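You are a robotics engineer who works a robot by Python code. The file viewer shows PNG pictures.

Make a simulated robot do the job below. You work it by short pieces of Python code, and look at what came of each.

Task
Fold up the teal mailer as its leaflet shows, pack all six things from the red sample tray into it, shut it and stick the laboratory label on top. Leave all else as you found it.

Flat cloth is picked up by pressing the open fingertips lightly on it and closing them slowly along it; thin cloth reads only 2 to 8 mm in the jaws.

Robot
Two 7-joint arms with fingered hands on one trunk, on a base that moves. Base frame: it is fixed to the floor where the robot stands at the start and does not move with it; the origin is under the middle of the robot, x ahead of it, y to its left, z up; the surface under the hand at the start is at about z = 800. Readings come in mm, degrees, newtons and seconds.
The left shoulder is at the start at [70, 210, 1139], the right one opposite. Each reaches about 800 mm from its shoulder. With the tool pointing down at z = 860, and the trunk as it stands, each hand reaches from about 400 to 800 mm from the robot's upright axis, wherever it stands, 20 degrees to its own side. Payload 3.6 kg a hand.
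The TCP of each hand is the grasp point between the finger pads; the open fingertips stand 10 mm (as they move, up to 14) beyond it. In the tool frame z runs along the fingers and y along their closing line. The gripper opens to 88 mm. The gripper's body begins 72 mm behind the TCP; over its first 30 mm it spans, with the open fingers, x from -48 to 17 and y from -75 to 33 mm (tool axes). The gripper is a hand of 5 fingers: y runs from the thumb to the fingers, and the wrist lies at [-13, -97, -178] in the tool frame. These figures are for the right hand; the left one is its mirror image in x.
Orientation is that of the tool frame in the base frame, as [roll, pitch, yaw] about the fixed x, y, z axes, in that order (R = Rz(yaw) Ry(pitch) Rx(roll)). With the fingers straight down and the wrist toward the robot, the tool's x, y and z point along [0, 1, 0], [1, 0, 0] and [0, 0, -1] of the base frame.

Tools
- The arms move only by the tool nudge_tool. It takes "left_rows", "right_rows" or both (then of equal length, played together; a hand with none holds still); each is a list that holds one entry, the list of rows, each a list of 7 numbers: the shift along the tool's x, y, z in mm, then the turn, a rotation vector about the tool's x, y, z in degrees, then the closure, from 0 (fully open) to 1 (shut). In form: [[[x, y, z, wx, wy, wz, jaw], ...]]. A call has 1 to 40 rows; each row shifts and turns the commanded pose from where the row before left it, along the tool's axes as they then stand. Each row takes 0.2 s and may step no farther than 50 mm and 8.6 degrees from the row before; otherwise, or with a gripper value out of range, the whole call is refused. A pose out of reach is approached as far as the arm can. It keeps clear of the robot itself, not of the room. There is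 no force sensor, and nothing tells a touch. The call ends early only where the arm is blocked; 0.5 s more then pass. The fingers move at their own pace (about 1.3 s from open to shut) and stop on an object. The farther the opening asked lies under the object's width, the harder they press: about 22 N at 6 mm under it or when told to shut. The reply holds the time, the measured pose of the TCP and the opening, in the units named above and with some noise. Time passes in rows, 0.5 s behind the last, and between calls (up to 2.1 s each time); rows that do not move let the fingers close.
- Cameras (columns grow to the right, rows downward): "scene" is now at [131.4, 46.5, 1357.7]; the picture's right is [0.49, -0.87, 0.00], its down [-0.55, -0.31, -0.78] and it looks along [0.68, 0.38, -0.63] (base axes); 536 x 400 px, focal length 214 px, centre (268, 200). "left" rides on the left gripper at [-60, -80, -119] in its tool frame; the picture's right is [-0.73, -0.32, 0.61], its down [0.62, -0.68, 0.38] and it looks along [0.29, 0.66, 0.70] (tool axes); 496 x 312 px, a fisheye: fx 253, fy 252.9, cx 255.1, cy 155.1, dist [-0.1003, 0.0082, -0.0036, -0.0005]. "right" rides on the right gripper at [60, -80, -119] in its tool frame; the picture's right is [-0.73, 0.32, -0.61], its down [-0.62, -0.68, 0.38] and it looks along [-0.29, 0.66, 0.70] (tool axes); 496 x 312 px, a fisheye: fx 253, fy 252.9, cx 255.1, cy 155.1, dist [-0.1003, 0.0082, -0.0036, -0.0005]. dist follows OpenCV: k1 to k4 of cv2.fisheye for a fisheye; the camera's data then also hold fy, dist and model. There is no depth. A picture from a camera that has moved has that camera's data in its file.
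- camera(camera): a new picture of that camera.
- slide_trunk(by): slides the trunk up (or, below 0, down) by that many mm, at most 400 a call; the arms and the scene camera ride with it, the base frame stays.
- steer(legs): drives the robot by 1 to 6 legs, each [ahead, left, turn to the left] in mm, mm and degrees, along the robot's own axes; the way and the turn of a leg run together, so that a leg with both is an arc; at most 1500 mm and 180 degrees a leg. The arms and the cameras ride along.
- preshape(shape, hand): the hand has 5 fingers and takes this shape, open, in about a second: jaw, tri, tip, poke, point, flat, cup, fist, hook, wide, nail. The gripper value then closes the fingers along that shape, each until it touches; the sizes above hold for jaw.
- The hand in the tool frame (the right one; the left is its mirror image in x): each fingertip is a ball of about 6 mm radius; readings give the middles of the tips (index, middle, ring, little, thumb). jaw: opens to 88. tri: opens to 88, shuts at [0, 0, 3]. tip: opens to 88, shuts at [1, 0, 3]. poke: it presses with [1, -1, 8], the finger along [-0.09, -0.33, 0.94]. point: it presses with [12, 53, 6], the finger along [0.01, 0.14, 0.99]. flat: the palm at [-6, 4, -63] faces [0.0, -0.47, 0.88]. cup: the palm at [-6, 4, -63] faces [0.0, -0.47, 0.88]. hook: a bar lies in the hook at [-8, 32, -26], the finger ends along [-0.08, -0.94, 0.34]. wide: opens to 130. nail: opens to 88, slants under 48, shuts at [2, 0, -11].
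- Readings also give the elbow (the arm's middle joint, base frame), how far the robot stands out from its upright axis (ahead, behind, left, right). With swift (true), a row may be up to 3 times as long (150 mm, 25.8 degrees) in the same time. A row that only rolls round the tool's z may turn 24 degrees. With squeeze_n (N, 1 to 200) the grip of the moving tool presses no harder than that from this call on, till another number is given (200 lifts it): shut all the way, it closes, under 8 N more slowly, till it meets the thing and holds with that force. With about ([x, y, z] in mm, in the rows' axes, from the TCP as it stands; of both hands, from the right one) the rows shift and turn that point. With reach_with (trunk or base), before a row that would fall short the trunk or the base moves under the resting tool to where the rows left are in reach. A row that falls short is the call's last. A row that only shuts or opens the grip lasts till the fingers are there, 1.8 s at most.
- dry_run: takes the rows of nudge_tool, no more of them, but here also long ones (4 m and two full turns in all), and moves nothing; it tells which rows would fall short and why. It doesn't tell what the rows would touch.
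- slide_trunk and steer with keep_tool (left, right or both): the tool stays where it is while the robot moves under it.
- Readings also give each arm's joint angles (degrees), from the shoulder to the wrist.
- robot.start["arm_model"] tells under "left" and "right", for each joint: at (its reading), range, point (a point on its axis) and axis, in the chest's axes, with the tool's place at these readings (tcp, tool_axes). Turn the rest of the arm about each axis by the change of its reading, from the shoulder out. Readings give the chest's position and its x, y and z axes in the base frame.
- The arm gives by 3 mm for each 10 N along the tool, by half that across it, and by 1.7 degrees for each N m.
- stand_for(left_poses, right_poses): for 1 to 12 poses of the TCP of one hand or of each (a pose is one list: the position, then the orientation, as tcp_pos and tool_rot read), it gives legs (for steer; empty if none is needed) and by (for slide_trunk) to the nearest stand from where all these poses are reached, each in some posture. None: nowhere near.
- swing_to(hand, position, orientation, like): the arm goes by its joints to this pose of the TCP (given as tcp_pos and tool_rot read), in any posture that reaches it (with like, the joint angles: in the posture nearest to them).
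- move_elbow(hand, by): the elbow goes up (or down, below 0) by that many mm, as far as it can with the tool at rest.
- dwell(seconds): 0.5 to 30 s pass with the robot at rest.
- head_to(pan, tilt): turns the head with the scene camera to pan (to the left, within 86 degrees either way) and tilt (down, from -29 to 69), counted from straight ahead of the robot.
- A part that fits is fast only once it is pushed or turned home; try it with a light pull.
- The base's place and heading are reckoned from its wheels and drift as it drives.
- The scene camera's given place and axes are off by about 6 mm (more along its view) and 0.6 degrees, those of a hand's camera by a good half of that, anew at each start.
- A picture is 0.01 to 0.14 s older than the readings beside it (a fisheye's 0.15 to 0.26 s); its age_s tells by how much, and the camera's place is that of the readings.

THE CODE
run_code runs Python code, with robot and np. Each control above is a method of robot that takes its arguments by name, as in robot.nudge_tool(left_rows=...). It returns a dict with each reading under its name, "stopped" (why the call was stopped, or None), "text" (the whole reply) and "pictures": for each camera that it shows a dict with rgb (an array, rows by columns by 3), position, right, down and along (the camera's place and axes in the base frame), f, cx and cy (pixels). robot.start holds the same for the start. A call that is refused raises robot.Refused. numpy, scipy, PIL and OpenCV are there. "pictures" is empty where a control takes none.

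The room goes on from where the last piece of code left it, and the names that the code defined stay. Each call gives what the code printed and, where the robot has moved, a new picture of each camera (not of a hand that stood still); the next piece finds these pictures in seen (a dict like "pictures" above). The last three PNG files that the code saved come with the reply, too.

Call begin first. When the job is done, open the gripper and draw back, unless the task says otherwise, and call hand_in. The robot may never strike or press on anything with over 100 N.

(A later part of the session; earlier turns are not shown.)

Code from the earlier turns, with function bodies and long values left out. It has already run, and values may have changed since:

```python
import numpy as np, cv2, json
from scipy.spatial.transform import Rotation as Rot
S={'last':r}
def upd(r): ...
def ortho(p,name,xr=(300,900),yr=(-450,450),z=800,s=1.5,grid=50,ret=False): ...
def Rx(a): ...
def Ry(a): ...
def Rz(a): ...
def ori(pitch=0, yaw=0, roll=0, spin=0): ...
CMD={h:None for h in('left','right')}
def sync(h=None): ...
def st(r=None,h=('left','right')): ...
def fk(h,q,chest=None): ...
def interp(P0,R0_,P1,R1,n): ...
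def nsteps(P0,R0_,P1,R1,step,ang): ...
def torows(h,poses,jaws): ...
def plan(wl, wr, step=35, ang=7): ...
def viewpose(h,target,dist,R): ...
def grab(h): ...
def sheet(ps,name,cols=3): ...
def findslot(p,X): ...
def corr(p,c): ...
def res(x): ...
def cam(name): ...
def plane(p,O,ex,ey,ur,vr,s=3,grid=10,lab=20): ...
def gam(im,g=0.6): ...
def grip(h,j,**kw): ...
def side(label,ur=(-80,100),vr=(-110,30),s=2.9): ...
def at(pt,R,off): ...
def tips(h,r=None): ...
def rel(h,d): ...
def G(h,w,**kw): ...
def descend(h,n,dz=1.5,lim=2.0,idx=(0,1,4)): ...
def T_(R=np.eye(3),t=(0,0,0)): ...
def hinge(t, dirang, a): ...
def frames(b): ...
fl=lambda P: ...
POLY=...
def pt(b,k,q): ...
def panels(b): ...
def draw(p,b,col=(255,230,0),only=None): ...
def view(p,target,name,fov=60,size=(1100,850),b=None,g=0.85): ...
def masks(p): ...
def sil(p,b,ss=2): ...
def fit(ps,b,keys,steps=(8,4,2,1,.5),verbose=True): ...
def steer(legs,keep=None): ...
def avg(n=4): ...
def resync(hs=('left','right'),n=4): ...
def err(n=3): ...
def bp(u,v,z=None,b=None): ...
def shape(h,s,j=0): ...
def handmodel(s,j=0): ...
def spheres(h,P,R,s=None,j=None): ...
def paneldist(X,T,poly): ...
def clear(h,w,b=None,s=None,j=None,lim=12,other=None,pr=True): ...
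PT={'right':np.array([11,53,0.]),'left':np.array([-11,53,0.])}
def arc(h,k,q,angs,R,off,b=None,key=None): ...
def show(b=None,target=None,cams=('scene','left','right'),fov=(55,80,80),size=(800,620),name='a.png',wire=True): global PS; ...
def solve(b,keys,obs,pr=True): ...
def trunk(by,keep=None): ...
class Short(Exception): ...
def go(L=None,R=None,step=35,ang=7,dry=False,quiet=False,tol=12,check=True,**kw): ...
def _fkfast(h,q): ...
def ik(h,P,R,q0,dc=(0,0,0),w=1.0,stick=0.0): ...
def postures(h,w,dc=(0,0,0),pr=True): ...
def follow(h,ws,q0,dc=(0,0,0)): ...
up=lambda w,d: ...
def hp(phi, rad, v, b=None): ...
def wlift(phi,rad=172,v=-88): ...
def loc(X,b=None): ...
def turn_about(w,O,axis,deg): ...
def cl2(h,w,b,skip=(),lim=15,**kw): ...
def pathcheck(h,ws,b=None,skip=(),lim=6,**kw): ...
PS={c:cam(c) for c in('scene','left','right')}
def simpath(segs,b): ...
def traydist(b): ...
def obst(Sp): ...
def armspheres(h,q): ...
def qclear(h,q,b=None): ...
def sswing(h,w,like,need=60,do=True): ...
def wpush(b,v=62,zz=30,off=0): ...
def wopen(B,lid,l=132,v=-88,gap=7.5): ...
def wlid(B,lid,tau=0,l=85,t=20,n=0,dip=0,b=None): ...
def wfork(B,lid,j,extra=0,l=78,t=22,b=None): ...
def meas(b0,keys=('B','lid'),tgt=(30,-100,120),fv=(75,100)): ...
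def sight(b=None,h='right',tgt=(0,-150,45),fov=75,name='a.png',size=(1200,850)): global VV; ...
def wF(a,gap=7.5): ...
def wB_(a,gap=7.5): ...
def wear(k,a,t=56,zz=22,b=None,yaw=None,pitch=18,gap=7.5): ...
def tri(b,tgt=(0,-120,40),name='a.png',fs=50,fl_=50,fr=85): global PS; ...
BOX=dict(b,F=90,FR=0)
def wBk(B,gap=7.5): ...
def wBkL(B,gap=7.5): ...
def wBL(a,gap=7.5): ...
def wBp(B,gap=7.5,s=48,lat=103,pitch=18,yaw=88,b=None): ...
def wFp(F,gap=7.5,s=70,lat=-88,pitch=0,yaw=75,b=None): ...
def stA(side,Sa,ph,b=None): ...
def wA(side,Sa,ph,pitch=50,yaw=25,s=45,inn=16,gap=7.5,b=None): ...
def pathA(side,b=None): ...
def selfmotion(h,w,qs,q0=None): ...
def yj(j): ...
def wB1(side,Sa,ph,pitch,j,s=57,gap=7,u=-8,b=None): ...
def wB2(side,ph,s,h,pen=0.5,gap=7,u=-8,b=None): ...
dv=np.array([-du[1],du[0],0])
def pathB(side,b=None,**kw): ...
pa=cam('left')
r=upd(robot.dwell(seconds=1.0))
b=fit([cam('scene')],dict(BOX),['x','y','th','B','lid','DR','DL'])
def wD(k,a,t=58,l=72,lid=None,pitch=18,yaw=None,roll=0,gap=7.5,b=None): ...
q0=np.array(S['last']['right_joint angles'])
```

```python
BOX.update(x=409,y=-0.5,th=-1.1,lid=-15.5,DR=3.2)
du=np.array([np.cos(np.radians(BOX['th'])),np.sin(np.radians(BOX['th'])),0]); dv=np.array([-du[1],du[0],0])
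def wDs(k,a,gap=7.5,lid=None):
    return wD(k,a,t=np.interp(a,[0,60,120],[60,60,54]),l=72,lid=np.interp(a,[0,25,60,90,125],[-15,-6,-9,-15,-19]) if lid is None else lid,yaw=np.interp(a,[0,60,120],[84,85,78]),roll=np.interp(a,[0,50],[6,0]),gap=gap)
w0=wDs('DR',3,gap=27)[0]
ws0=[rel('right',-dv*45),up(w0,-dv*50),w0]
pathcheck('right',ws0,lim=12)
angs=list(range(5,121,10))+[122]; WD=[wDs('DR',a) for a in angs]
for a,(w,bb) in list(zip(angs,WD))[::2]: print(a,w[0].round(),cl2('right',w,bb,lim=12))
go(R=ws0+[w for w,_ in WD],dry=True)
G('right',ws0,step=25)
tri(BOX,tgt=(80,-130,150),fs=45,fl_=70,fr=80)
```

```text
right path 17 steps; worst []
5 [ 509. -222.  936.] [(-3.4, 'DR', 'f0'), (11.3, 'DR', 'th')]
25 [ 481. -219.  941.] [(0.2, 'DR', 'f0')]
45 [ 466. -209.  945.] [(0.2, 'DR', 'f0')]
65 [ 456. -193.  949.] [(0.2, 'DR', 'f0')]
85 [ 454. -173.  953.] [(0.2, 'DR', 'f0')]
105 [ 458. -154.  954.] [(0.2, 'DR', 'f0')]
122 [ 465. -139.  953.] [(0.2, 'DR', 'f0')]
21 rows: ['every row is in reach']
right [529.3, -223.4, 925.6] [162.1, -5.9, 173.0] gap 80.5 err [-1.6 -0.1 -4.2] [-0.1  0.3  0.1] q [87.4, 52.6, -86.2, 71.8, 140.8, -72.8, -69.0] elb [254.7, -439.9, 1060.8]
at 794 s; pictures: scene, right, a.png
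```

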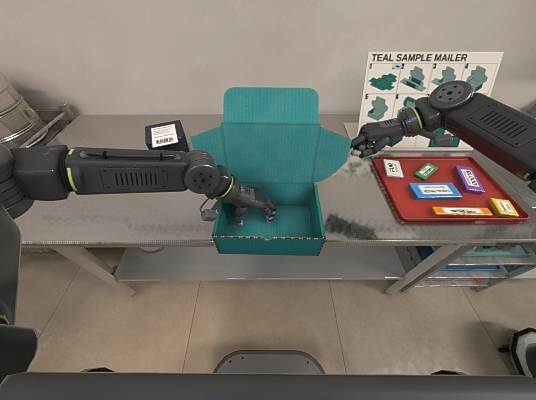

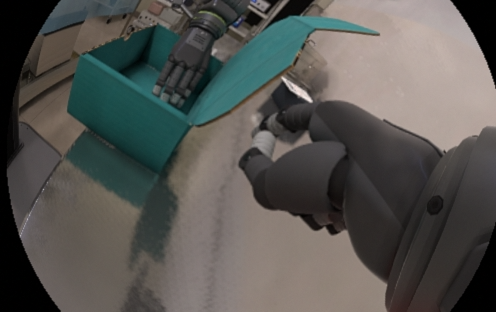

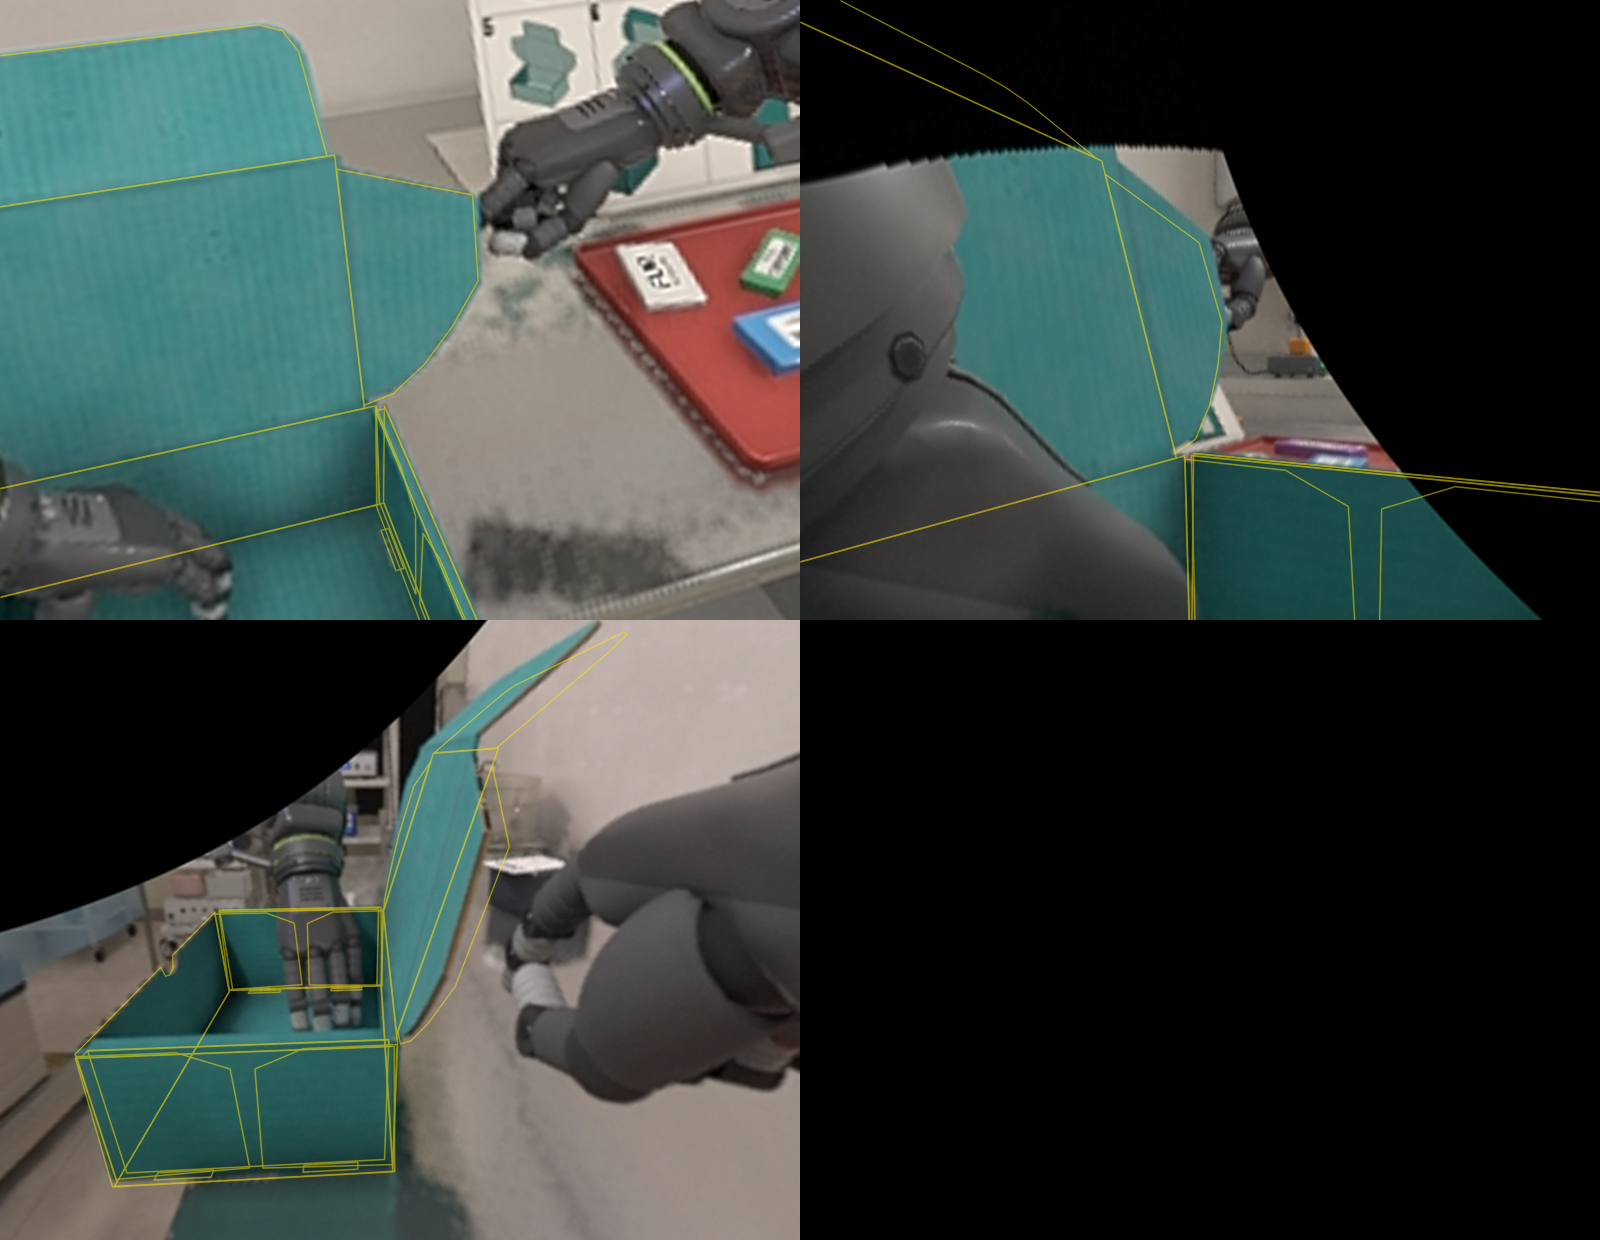

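```python
G('right',[w for w,_ in WD[:4]],step=10,ang=4)
pa=cam('scene'); pr=cam('right')
G('right',[w for w,_ in WD[4:6]],step=10,ang=4)
tri(WD[5][1],tgt=(60,-120,150),fs=45,fl_=70,fr=80)
sheet([view(pa,pt(BOX,'base',(60,-60,150)),None,fov=55,size=(800,620),b=WD[3][1]),view(pr,pt(BOX,'base',(60,-120,150)),None,fov=80,size=(800,620),b=WD[3][1])],'b.png',2)
```

```text
right [473.1, -214.7, 941.1] [161.7, -1.9, 173.4] gap 0.0 err [-0.  -0.3 -2.1] [ 0.3  0.1 -0.1] q [87.1, 64.1, -84.0, 93.2, 137.7, -64.8, -63.8] elb [200.9, -476.9, 1063.3]
right [458.9, -201.7, 944.6] [161.9, -0.1, 173.6] gap 0.0 err [-1.3 -0.4 -2.5] [ 0.1  0.1 -0.2] q [87.4, 65.7, -83.6, 98.6, 135.9, -61.9, -61.6] elb [193.3, -481.4, 1064.4]
at 797 s; pictures: scene, right, a.png, b.png
```

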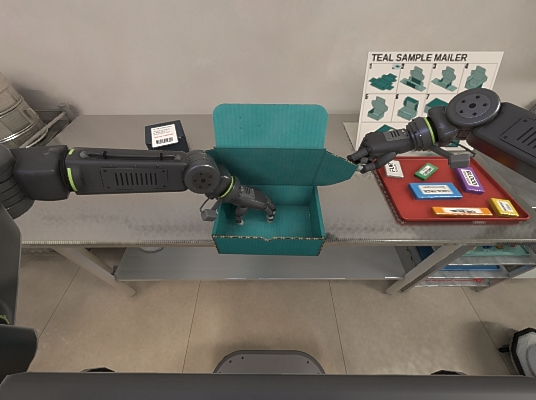

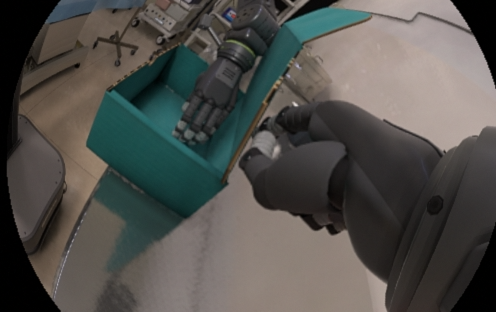

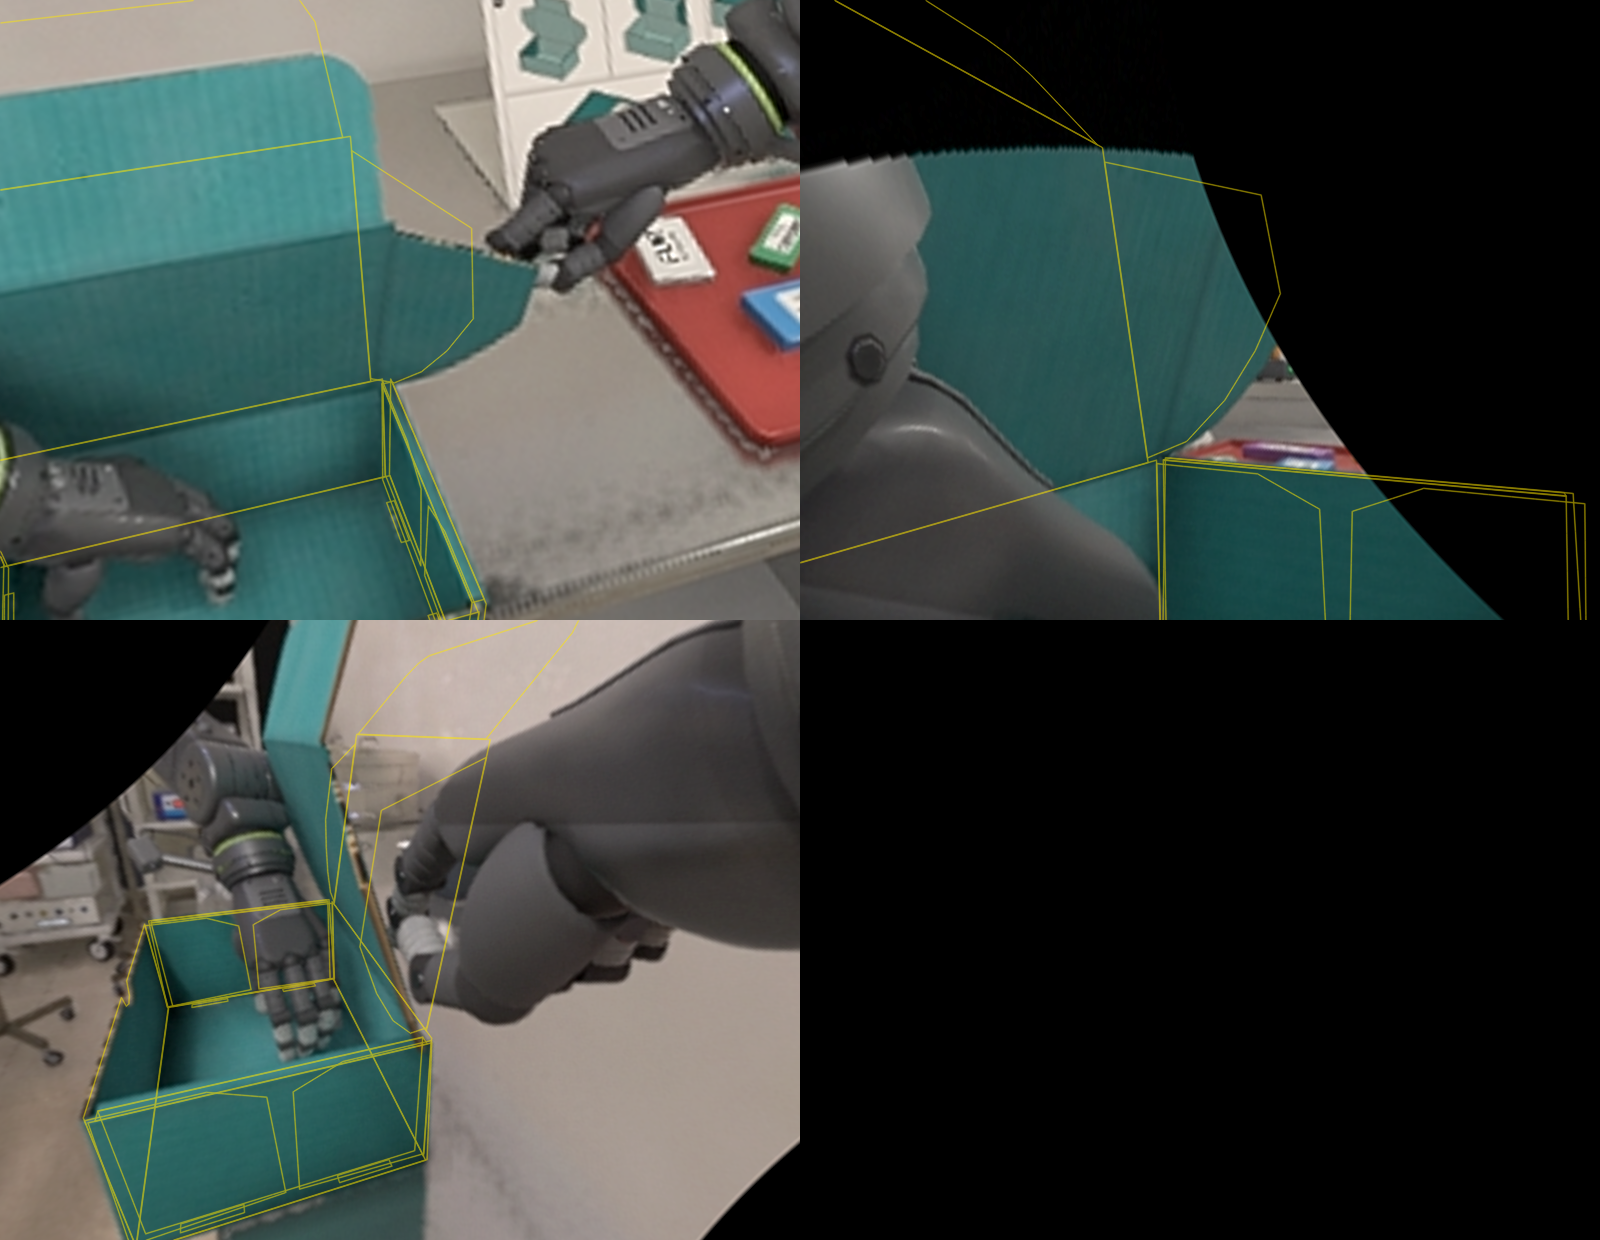

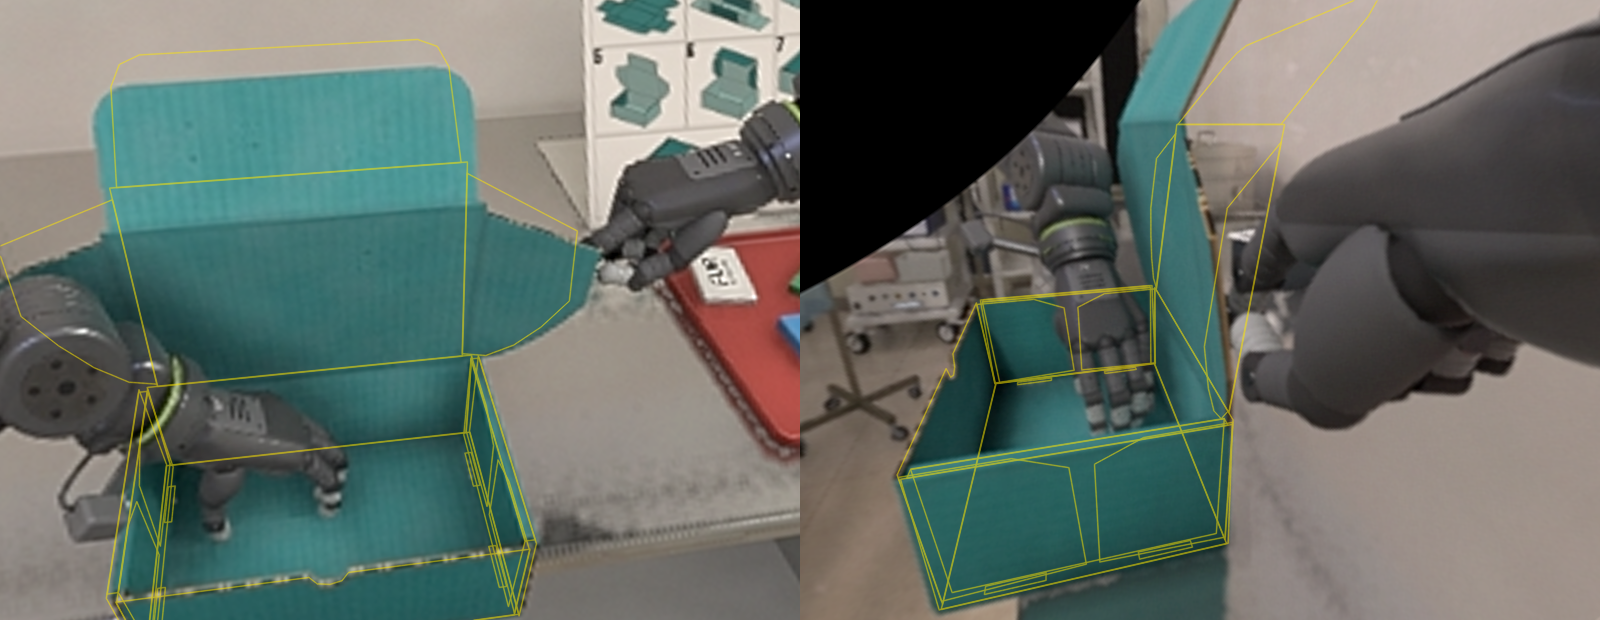

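```python
b=fit([PS['scene']],dict(BOX,lid=20,DR=15),['lid','DR','DL','T'])
b0=fit([pa],dict(BOX,lid=12,DR=10),['lid','DR','DL','T'])
print(cl2('left',CMD['left'],b,skip=('base',),lim=25)); print(cl2('right',CMD['right'],b,lim=25))
st()
sheet([view(PS['scene'],pt(BOX,'base',(60,0,150)),None,fov=60,size=(800,620),b=b),view(PS['right'],pt(BOX,'base',(60,-60,150)),None,fov=70,size=(800,620),b=b)],'b.png',2)
```

```text
{'lid': 20, 'DR': 15.5, 'DL': 32.0, 'T': -34} cost 1646
{'lid': 12, 'DR': 13, 'DL': 0.0, 'T': -44} cost 1679
[(-48.6, 'DL', 'wrist2'), (-11.8, 'lid', 'wrist2'), (-0.6, 'table', 'f0'), (0.0, 'DL', 'wrist'), (4.3, 'T', 'wrist2')]
[(-1.2, 'DR', 'f0'), (4.5, 'DR', 'th')]
left [421.3, 36.2, 811.6] [179.5, -0.3, 9.3] gap 59.0 err [ 0.6 -1.2  2.7] [-0.4 -0.4 -0.1] q [94.3, 40.9, -109.9, 111.2, 96.6, -36.2, -16.4] elb [295.7, 388.5, 1079.4]
right [458.9, -201.7, 944.6] [161.9, -0.1, 173.6] gap 0.0 err [-1.3 -0.4 -2.5] [ 0.1  0.1 -0.2] q [87.4, 65.7, -83.6, 98.6, 135.9, -61.9, -61.6] elb [193.3, -481.4, 1064.4]
at 797 s; pictures: b.png
```

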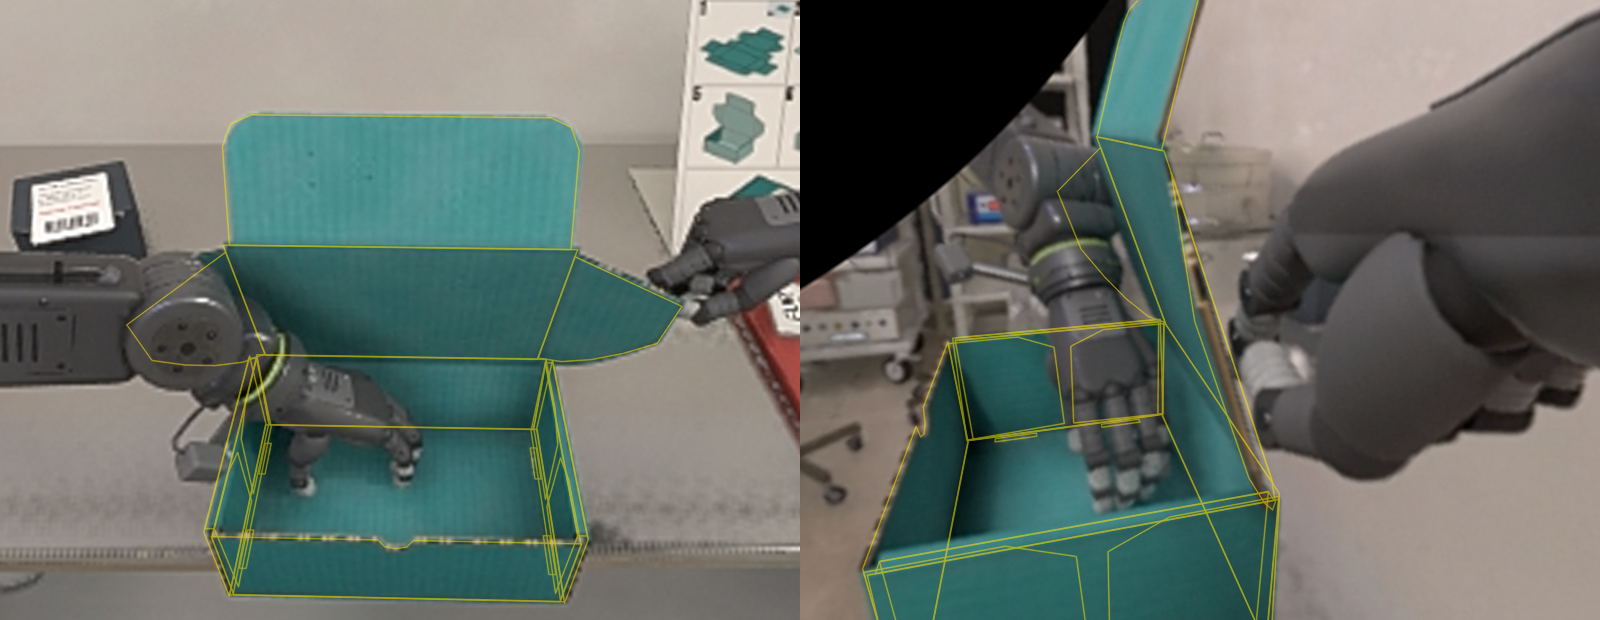

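```python
G('right',[w for w,_ in WD[:5]][::-1]+[w0],step=12,ang=4)
G('right',[up(w0,-dv*55),up(w0,-dv*70-du*40+[0,0,50])],step=25)
shape('right','tip',0.62)
b=fit([cam('scene')],dict(BOX,lid=-8),['x','y','th','lid','DR','DL','T'])
tri(b,tgt=(60,-40,150),fs=60,fl_=70,fr=80)
```

```text
right [529.9, -222.3, 926.4] [161.8, -5.8, 173.1] gap 80.7 err [-1.   1.  -3.4] [0.2 0.1 0.1] q [85.2, 52.4, -83.1, 71.8, 139.1, -73.4, -68.6] elb [251.1, -439.2, 1058.2]
right [489.4, -291.4, 976.5] [161.9, -5.6, 173.0] gap 80.7 err [-0.1  1.1 -3.3] [ 0.1 -0.1  0. ] q [96.6, 63.1, -91.3, 75.5, 145.2, -80.5, -70.1] elb [206.3, -473.3, 1083.6]
right tip [[0.2, 21.5, 3.2], [-6.5, -3.2, -39.3], [-19.2, -5.4, -46.6], [-30.4, -7.3, -51.3], [-0.1, -23.3, 2.0]] None
{'x': 408.5, 'y': -0.5, 'th': -1.7, 'lid': 6, 'DR': 5.2, 'DL': 5.5, 'T': -41} cost 2027
at 806 s; pictures: scene, right, a.png
```

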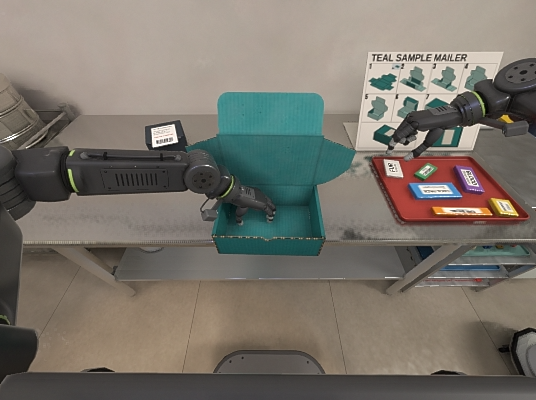

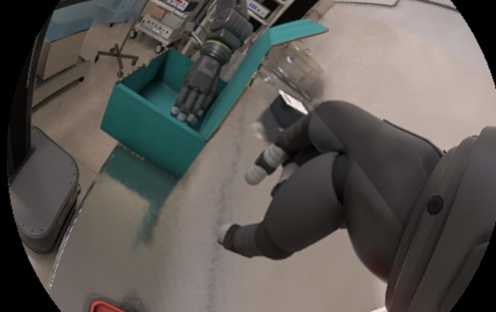

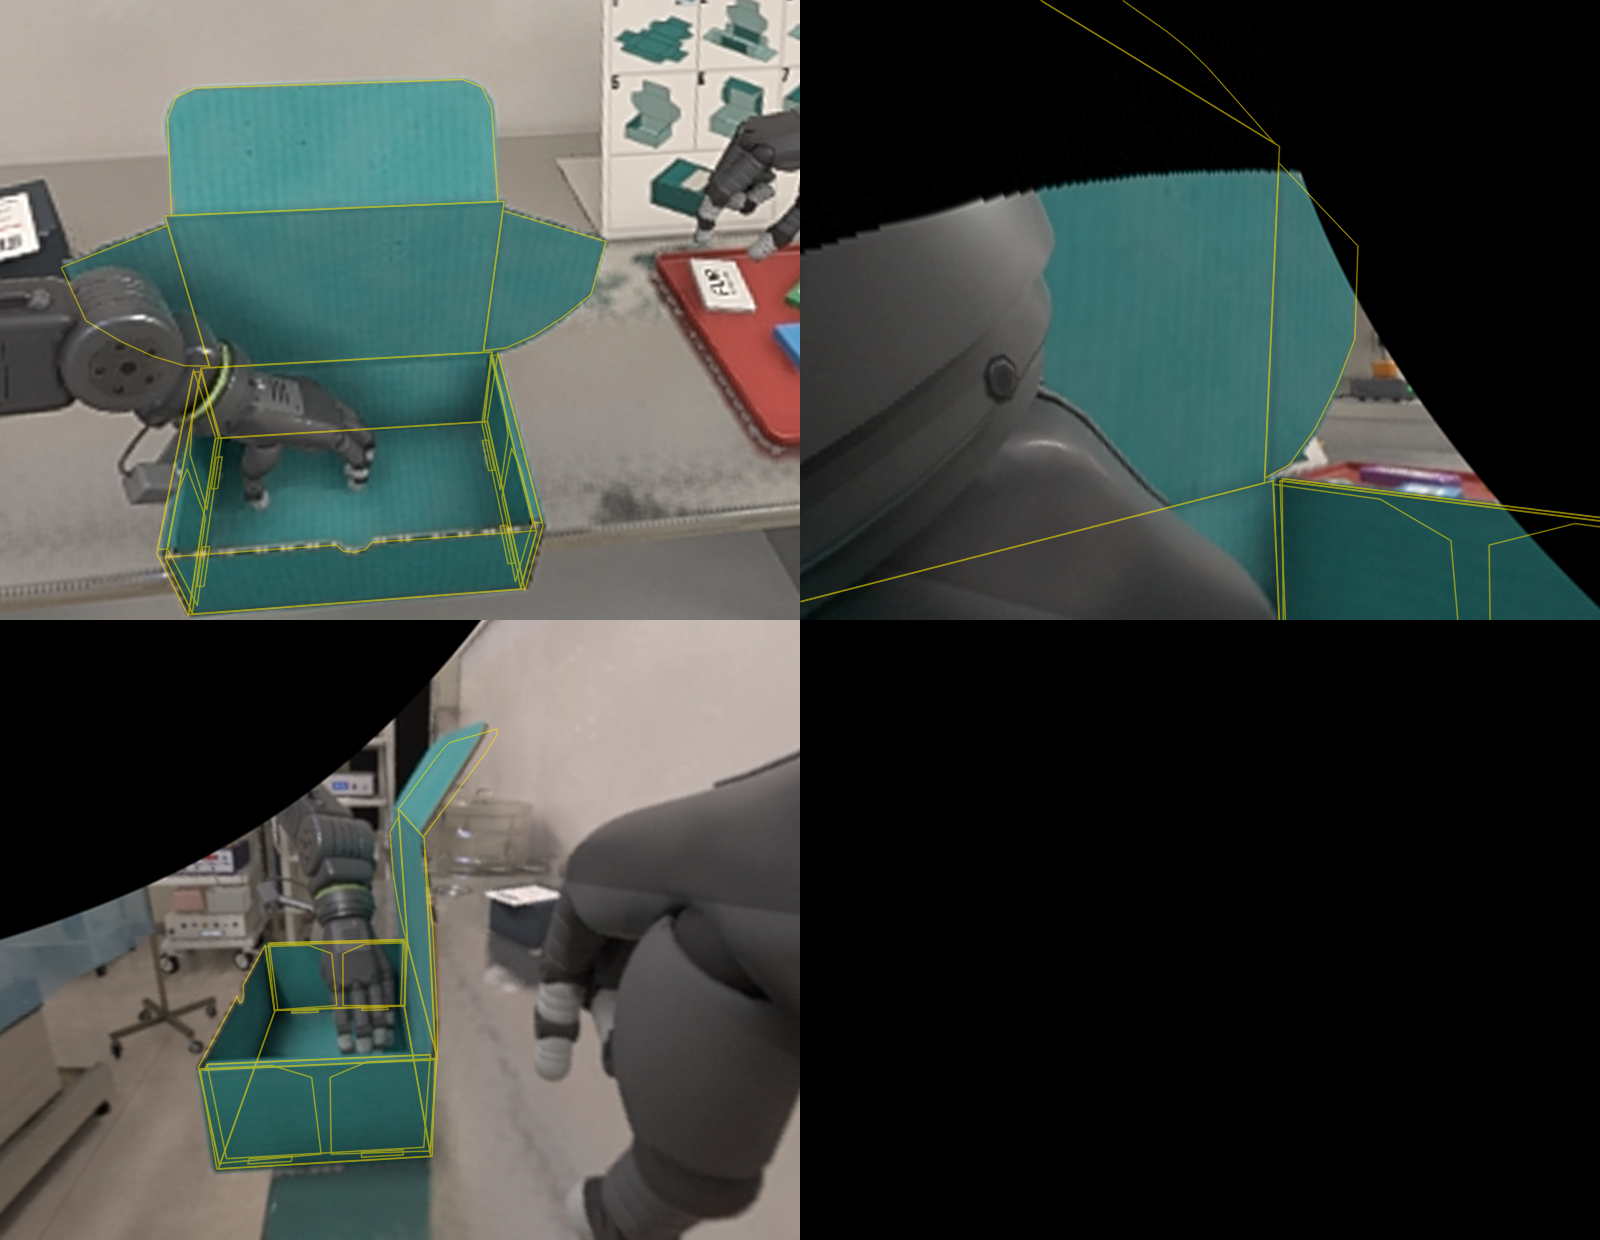

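```python
BOX.update(lid=5.5,DR=4,DL=1,T=-35,th=-1.3)
def wT(k,a,lid,g=7.3,tI=16,tT=56,oI=15,oT=21,lift=0,b=None,j=None):
    b=dict(b or BOX,lid=lid); b[k]=a; sg=1 if k=='DR' else -1
    e=lambda t:141-0.342*t
    I=pt(b,k,(tI,sg*(e(tI)-oI),g)); Tm=pt(b,k,(tT,sg*(e(tT)-oT),-g)); F=frames(b)[k]
    y=I-Tm; d=np.linalg.norm(y); y/=d; z=-sg*F[:3,1]; n=F[:3,2]
    z=np.cross(n,y); z*=np.sign(z@(-sg*F[:3,1])); z/=np.linalg.norm(z)
    R=np.stack([np.cross(y,z),y,z],1); jj=1-(d/2-6.0)/43.5
    return ((I+Tm)/2-R@np.array([0,0,2.6+lift]),R,jj if j is None else j),b
AD=[4,15,30,45,60,75,90,105,120,128]
LD=lambda a:np.interp(a,[4,45,128],[5.5,0,0])
for a in AD:
    w,bb=wT('DR',a,LD(a)); print(a,w[0].round(),'j %.2f'%w[2],Rot.from_matrix(w[1]).as_euler('xyz',degrees=True).round(),cl2('right',w,bb,lim=9,j=w[2]))
q0=np.array(S['last']['right_joint angles']); print(S['last']['chest position'])
for dc in ((0,0,0),(0,0,80),(0,0,160),(40,0,120),(40,0,200)):
    q=q0; o=[]
    for a in AD:
        w,bb=wT('DR',a,LD(a)); q,e,m,pts=ik('right',w[0],w[1],q,dc,stick=0.02); o.append('%d/%d'%(e,m))
    ql,el,ml,_=ik('left',CMD['left'][0],CMD['left'][1],S['last']['left_joint angles'],dc,stick=0.02)
    print(dc,o,q.round(),'left %d/%d'%(el,ml))
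```

```text
4 [ 476. -147.  997.] j 0.60 [ 156.   11. -169.] [(-0.4, 'DR', 'th'), (4.8, 'DR', 'f0'), (7.5, 'DR', 'curl1')]
15 [ 472. -146.  997.] j 0.60 [ 155.   10. -180.] [(-0.4, 'DR', 'th'), (4.8, 'DR', 'f0'), (7.5, 'DR', 'curl1')]
30 [ 467. -142.  997.] j 0.60 [155.   8. 165.] [(-0.4, 'DR', 'th'), (4.8, 'DR', 'f0'), (7.5, 'DR', 'curl1')]
45 [ 463. -136.  998.] j 0.60 [156.   6. 150.] [(-0.4, 'DR', 'th'), (4.8, 'DR', 'f0'), (7.5, 'DR', 'curl1')]
60 [ 457. -128.  999.] j 0.60 [156.   6. 135.] [(-0.4, 'DR', 'th'), (4.8, 'DR', 'f0'), (7.5, 'DR', 'curl1')]
75 [ 454. -119.  999.] j 0.60 [157.   7. 120.] [(-0.4, 'DR', 'th'), (4.8, 'DR', 'f0'), (7.5, 'DR', 'curl1')]
90 [ 453. -110.  999.] j 0.60 [157.   7. 105.] [(-0.4, 'DR', 'th'), (4.8, 'DR', 'f0'), (7.5, 'DR', 'curl1')]
105 [ 454. -100.  999.] j 0.60 [157.   8.  90.] [(-0.4, 'DR', 'th'), (4.8, 'DR', 'f0'), (6.0, 'lid', 'f0'), (6.4, 'T', 'f0'), (7.5, 'DR', 'curl1')]
120 [458. -91. 999.] j 0.60 [157.   8.  75.] [(-0.4, 'DR', 'th'), (0.9, 'T', 'f0'), (0.9, 'lid', 'f0'), (4.8, 'DR', 'f0'), (7.5, 'DR', 'curl1')]
128 [461. -87. 998.] j 0.60 [157.   9.  67.] [(-2.2, 'lid', 'f0'), (-2.1, 'T', 'f0'), (-0.4, 'DR', 'th'), (4.8, 'DR', 'f0'), (7.5, 'DR', 'curl1')]
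[-24.9, -2.2, 1068.4]
(0, 0, 0) ['0/11', '0/20', '0/32', '0/24', '0/14', '0/8', '0/6', '0/5', '0/7', '0/8'] [ 149.    3. -135.  122.   78.  -72.  124.] left 0/33
(0, 0, 80) ['0/15', '0/24', '0/33', '0/23', '0/13', '0/7', '0/3', '0/0', '0/5', '0/7'] [ 138.   -2. -139.  123.   69.  -74.  138.] left 0/39
(0, 0, 160) ['0/17', '0/27', '0/37', '0/26', '0/17', '0/11', '0/4', '0/0', '0/2', '0/0'] [  4. -22. -27. 119. -59. -80.  20.] left 0/46
(40, 0, 120) ['0/21', '0/30', '0/25', '0/15', '0/6', '0/0', '4/0', '0/0', '0/3', '0/5'] [ 135.   -9. -140.  129.   68.  -76.  150.] left 0/35
(40, 0, 200) ['0/23', '0/32', '0/31', '0/21', '0/12', '0/7', '0/5', '0/6', '0/6', '0/4'] [ -7. -19. -31. 123. -62. -76.  26.] left 0/44
at 806 s; pictures: none, as the robot has not moved
```

```python
def wTs(k,a,lid,**kw): return wT(k,a,lid,tI=np.interp(a,[90,128],[16,21]),tT=np.interp(a,[90,128],[56,60]),**kw)
wa,_=wT('DR',4,5.5,g=14,lift=32); wb,_=wT('DR',4,5.5,g=14)
print(wa[2],wb[2])
seq=[wTs('DR',a,LD(a))[0] for a in AD]
pre=[(wa[0]+np.array([0,-60,10]),wa[1],wa[2]),wa,wb]
go(R=pre+seq,dry=True)
for dc in ((0,0,40),(-80,0,40),(-80,100,40),(0,120,40),(-60,60,80)):
    q=q0; o=[]
    for w in [wa]+seq:
        q,e,m,pts=ik('right',w[0],w[1],q,dc,stick=0.02); o.append('%d/%d'%(e,m))
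    ql,el,ml,_=ik('left',CMD['left'][0],CMD['left'][1],S['last']['left_joint angles'],dc,stick=0.02)
    print(dc,o,q.round(),'left %d/%d'%(el,ml))
for w in seq[-3:]: print(cl2('right',w,dict(BOX,lid=0),skip=tuple(POLY),lim=30))
```

```text
0.5328372298929092 0.5328372298929092
36 rows: ['right hand would fall short: row 4, 5, 6 (row 4: joint 5, 6 at its end (1 is at the shoulder); short by 7.0 mm and 3.0 degrees; another posture of the arm reaches the last pose; with reach_with the robot looks for a place from which the rows are in reach)']
(0, 0, 40) ['0/2', '0/13', '0/22', '0/33', '0/23', '0/13', '0/7', '0/5', '0/3', '0/6', '0/8'] [ 144.   -0. -137.  123.   74.  -73.  132.] left 0/36
(-80, 0, 40) ['10/0', '0/4', '0/15', '0/29', '0/40', '0/31', '0/24', '0/13', '0/5', '0/6', '0/7'] [ 133.    4. -136.  107.   68.  -73.  119.] left 0/34
(-80, 100, 40) ['34/0', '10/0', '0/5', '0/20', '0/34', '0/36', '0/27', '0/21', '0/7', '0/1', '0/4'] [ 131.   26. -136.  117.   53.  -76.  113.] left 0/36
(0, 120, 40) ['20/0', '0/0', '0/10', '0/24', '0/32', '0/20', '0/10', '0/4', '0/1', '0/0', '0/2'] [ 143.   27. -145.  135.   54.  -77.  124.] left 0/40
(-60, 60, 80) ['13/0', '0/2', '0/13', '0/28', '0/41', '0/29', '0/20', '0/16', '0/1', '0/0', '0/5'] [ 130.   14. -141.  118.   56.  -76.  126.] left 0/40
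[]
[]
[]
at 806 s; pictures: scene
```

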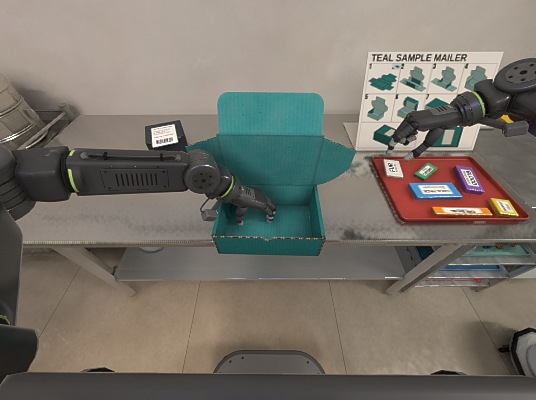

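```python
wa,_=wT('DR',4,5.5,g=12,lift=30); wb,_=wT('DR',4,5.5,g=12)
wp=(wa[0]+np.array([-25,-25,8]),wT('DR',20,5.5,g=12)[0][1],wa[2])
pre=[rel('right',[-25,30,35]),wp,wa]
pathcheck('right',pre,lim=12,j=wa[2])
go(R=pre+[wb]+seq,dry=True)
G('right',pre,step=25)
r=upd(robot.dwell(seconds=0.5)); print(r['right_fingertips'])
tri(BOX,tgt=(65,-140,200),fs=40,fl_=70,fr=60)
```

```text
right path 14 steps; worst [((8.2, 'DR', 'th'), 13), ((8.3, 'DR', 'th'), 12)]
37 rows: ['every row is in reach']
right [471.3, -157.8, 1024.1] [157.7, 15.1, -159.1] gap 37.3 err [-1.5  2.5  0.2] [0.1 0.3 0.2] q [94.7, 52.7, -82.5, 84.9, 148.4, -78.5, -87.2] elb [249.2, -438.0, 1092.6]
[[0.3, 25.5, 3.8], [-6.5, -3.2, -39.3], [-19.2, -5.4, -46.6], [-30.4, -7.3, -51.3], [-0.3, -25.9, 3.2]]
at 809 s; pictures: scene, right, a.png
```

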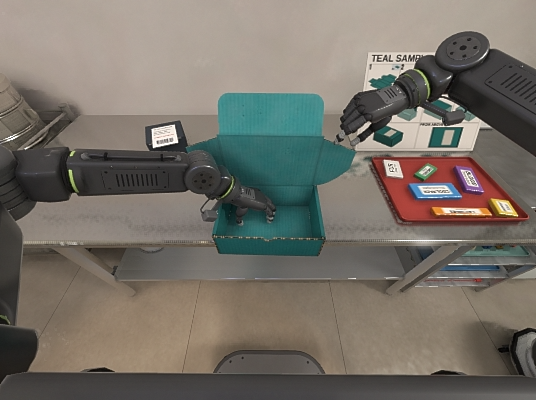

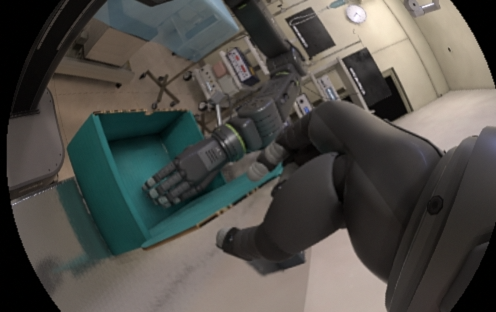

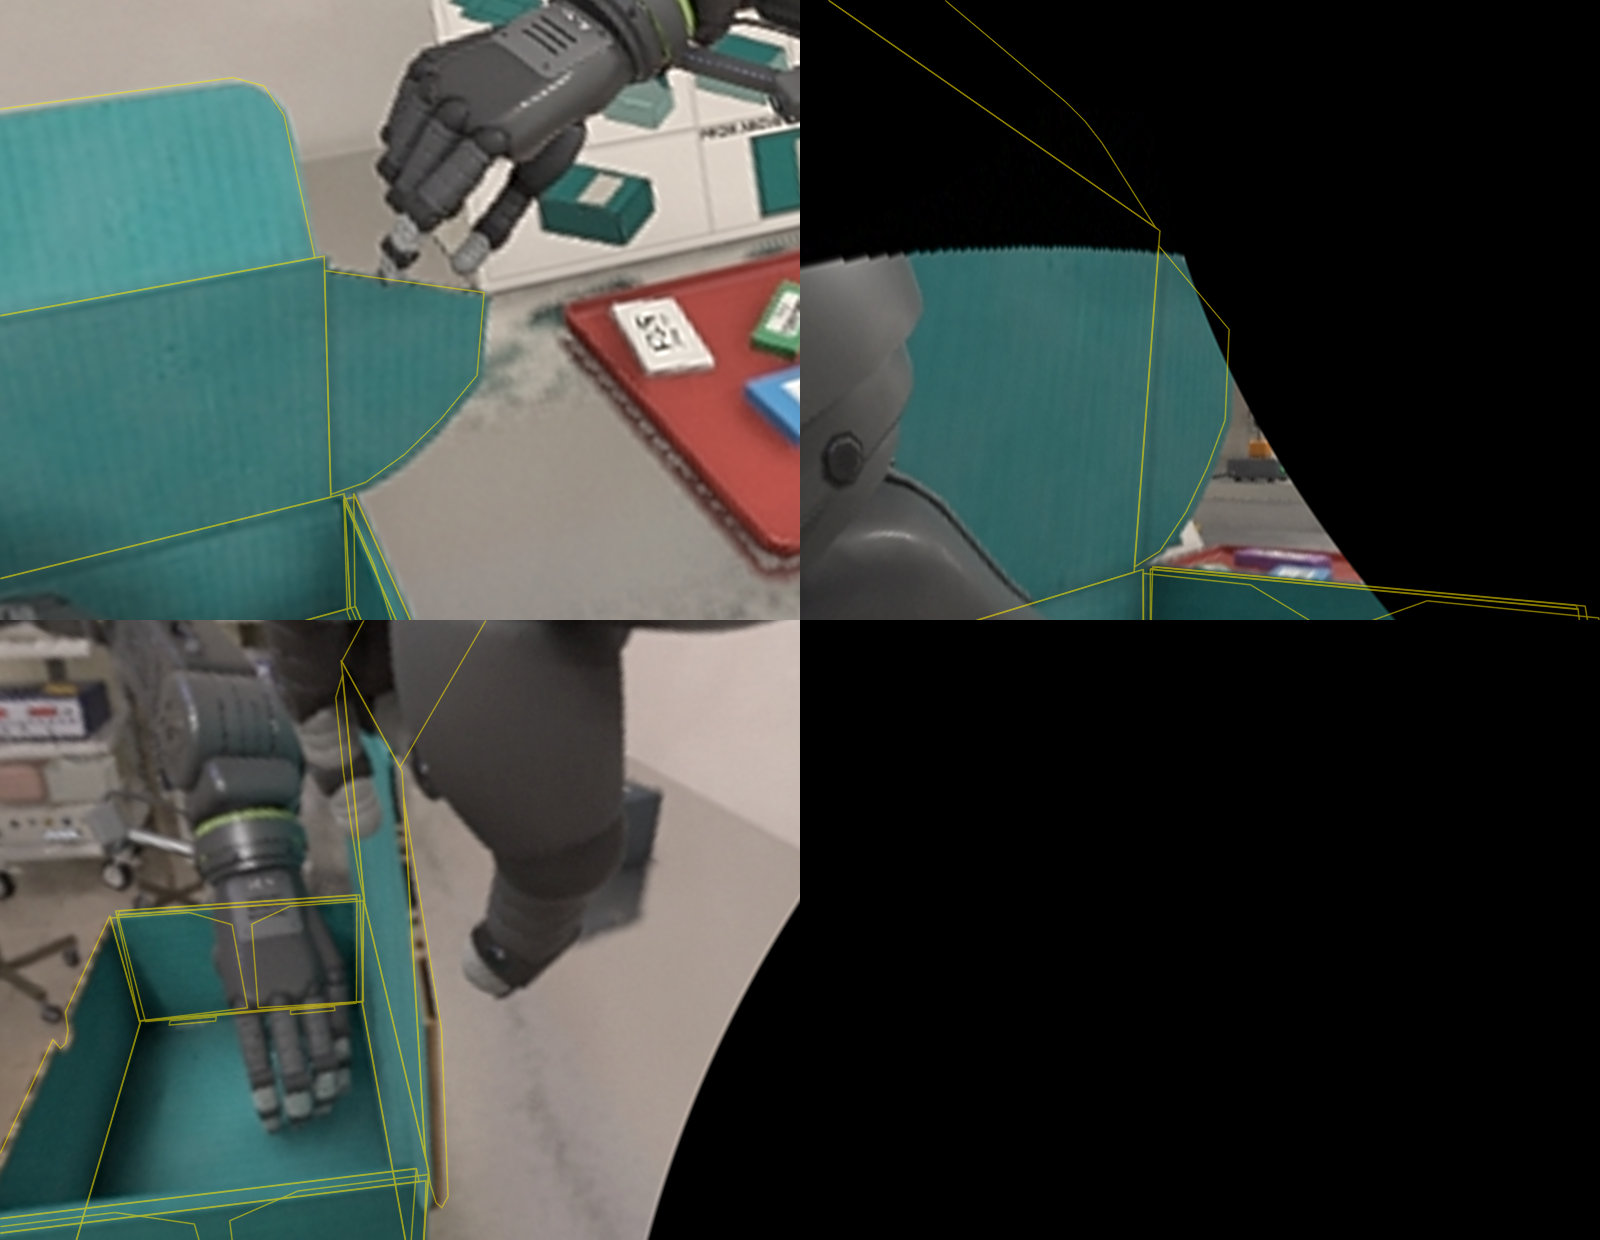

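```python
G('right',[(wa[0]-du*1,wa[1],wa[2]),(wb[0]-du*1,wb[1],wb[2])],step=8)
G('right',seq[:4],step=8,ang=4)
print(S['last']['right_fingertips'])
tri(wTs('DR',45,0)[1],tgt=(55,-125,190),fs=40,fl_=70,fr=60)
```

```text
right [473.6, -146.0, 996.1] [157.6, 15.1, -159.1] gap 37.3 err [-1.   1.1 -1. ] [0.2 0.3 0.2] q [92.6, 52.1, -84.4, 86.1, 147.8, -75.1, -89.4] elb [256.4, -436.0, 1085.3]
right [461.9, -134.5, 997.4] [155.7, 6.0, 150.2] gap 35.8 err [-1.1  1.5 -0.9] [0.2 0.  0. ] q [110.9, 67.5, -104.0, 120.5, 108.5, -29.7, -17.0] elb [177.8, -485.5, 1111.7]
[[1.1, 22.8, 3.2], [-6.5, -3.2, -39.3], [-19.2, -5.4, -46.6], [-30.4, -7.3, -51.3], [0.0, -25.5, 3.0]]
at 814 s; pictures: scene, right, a.png
```

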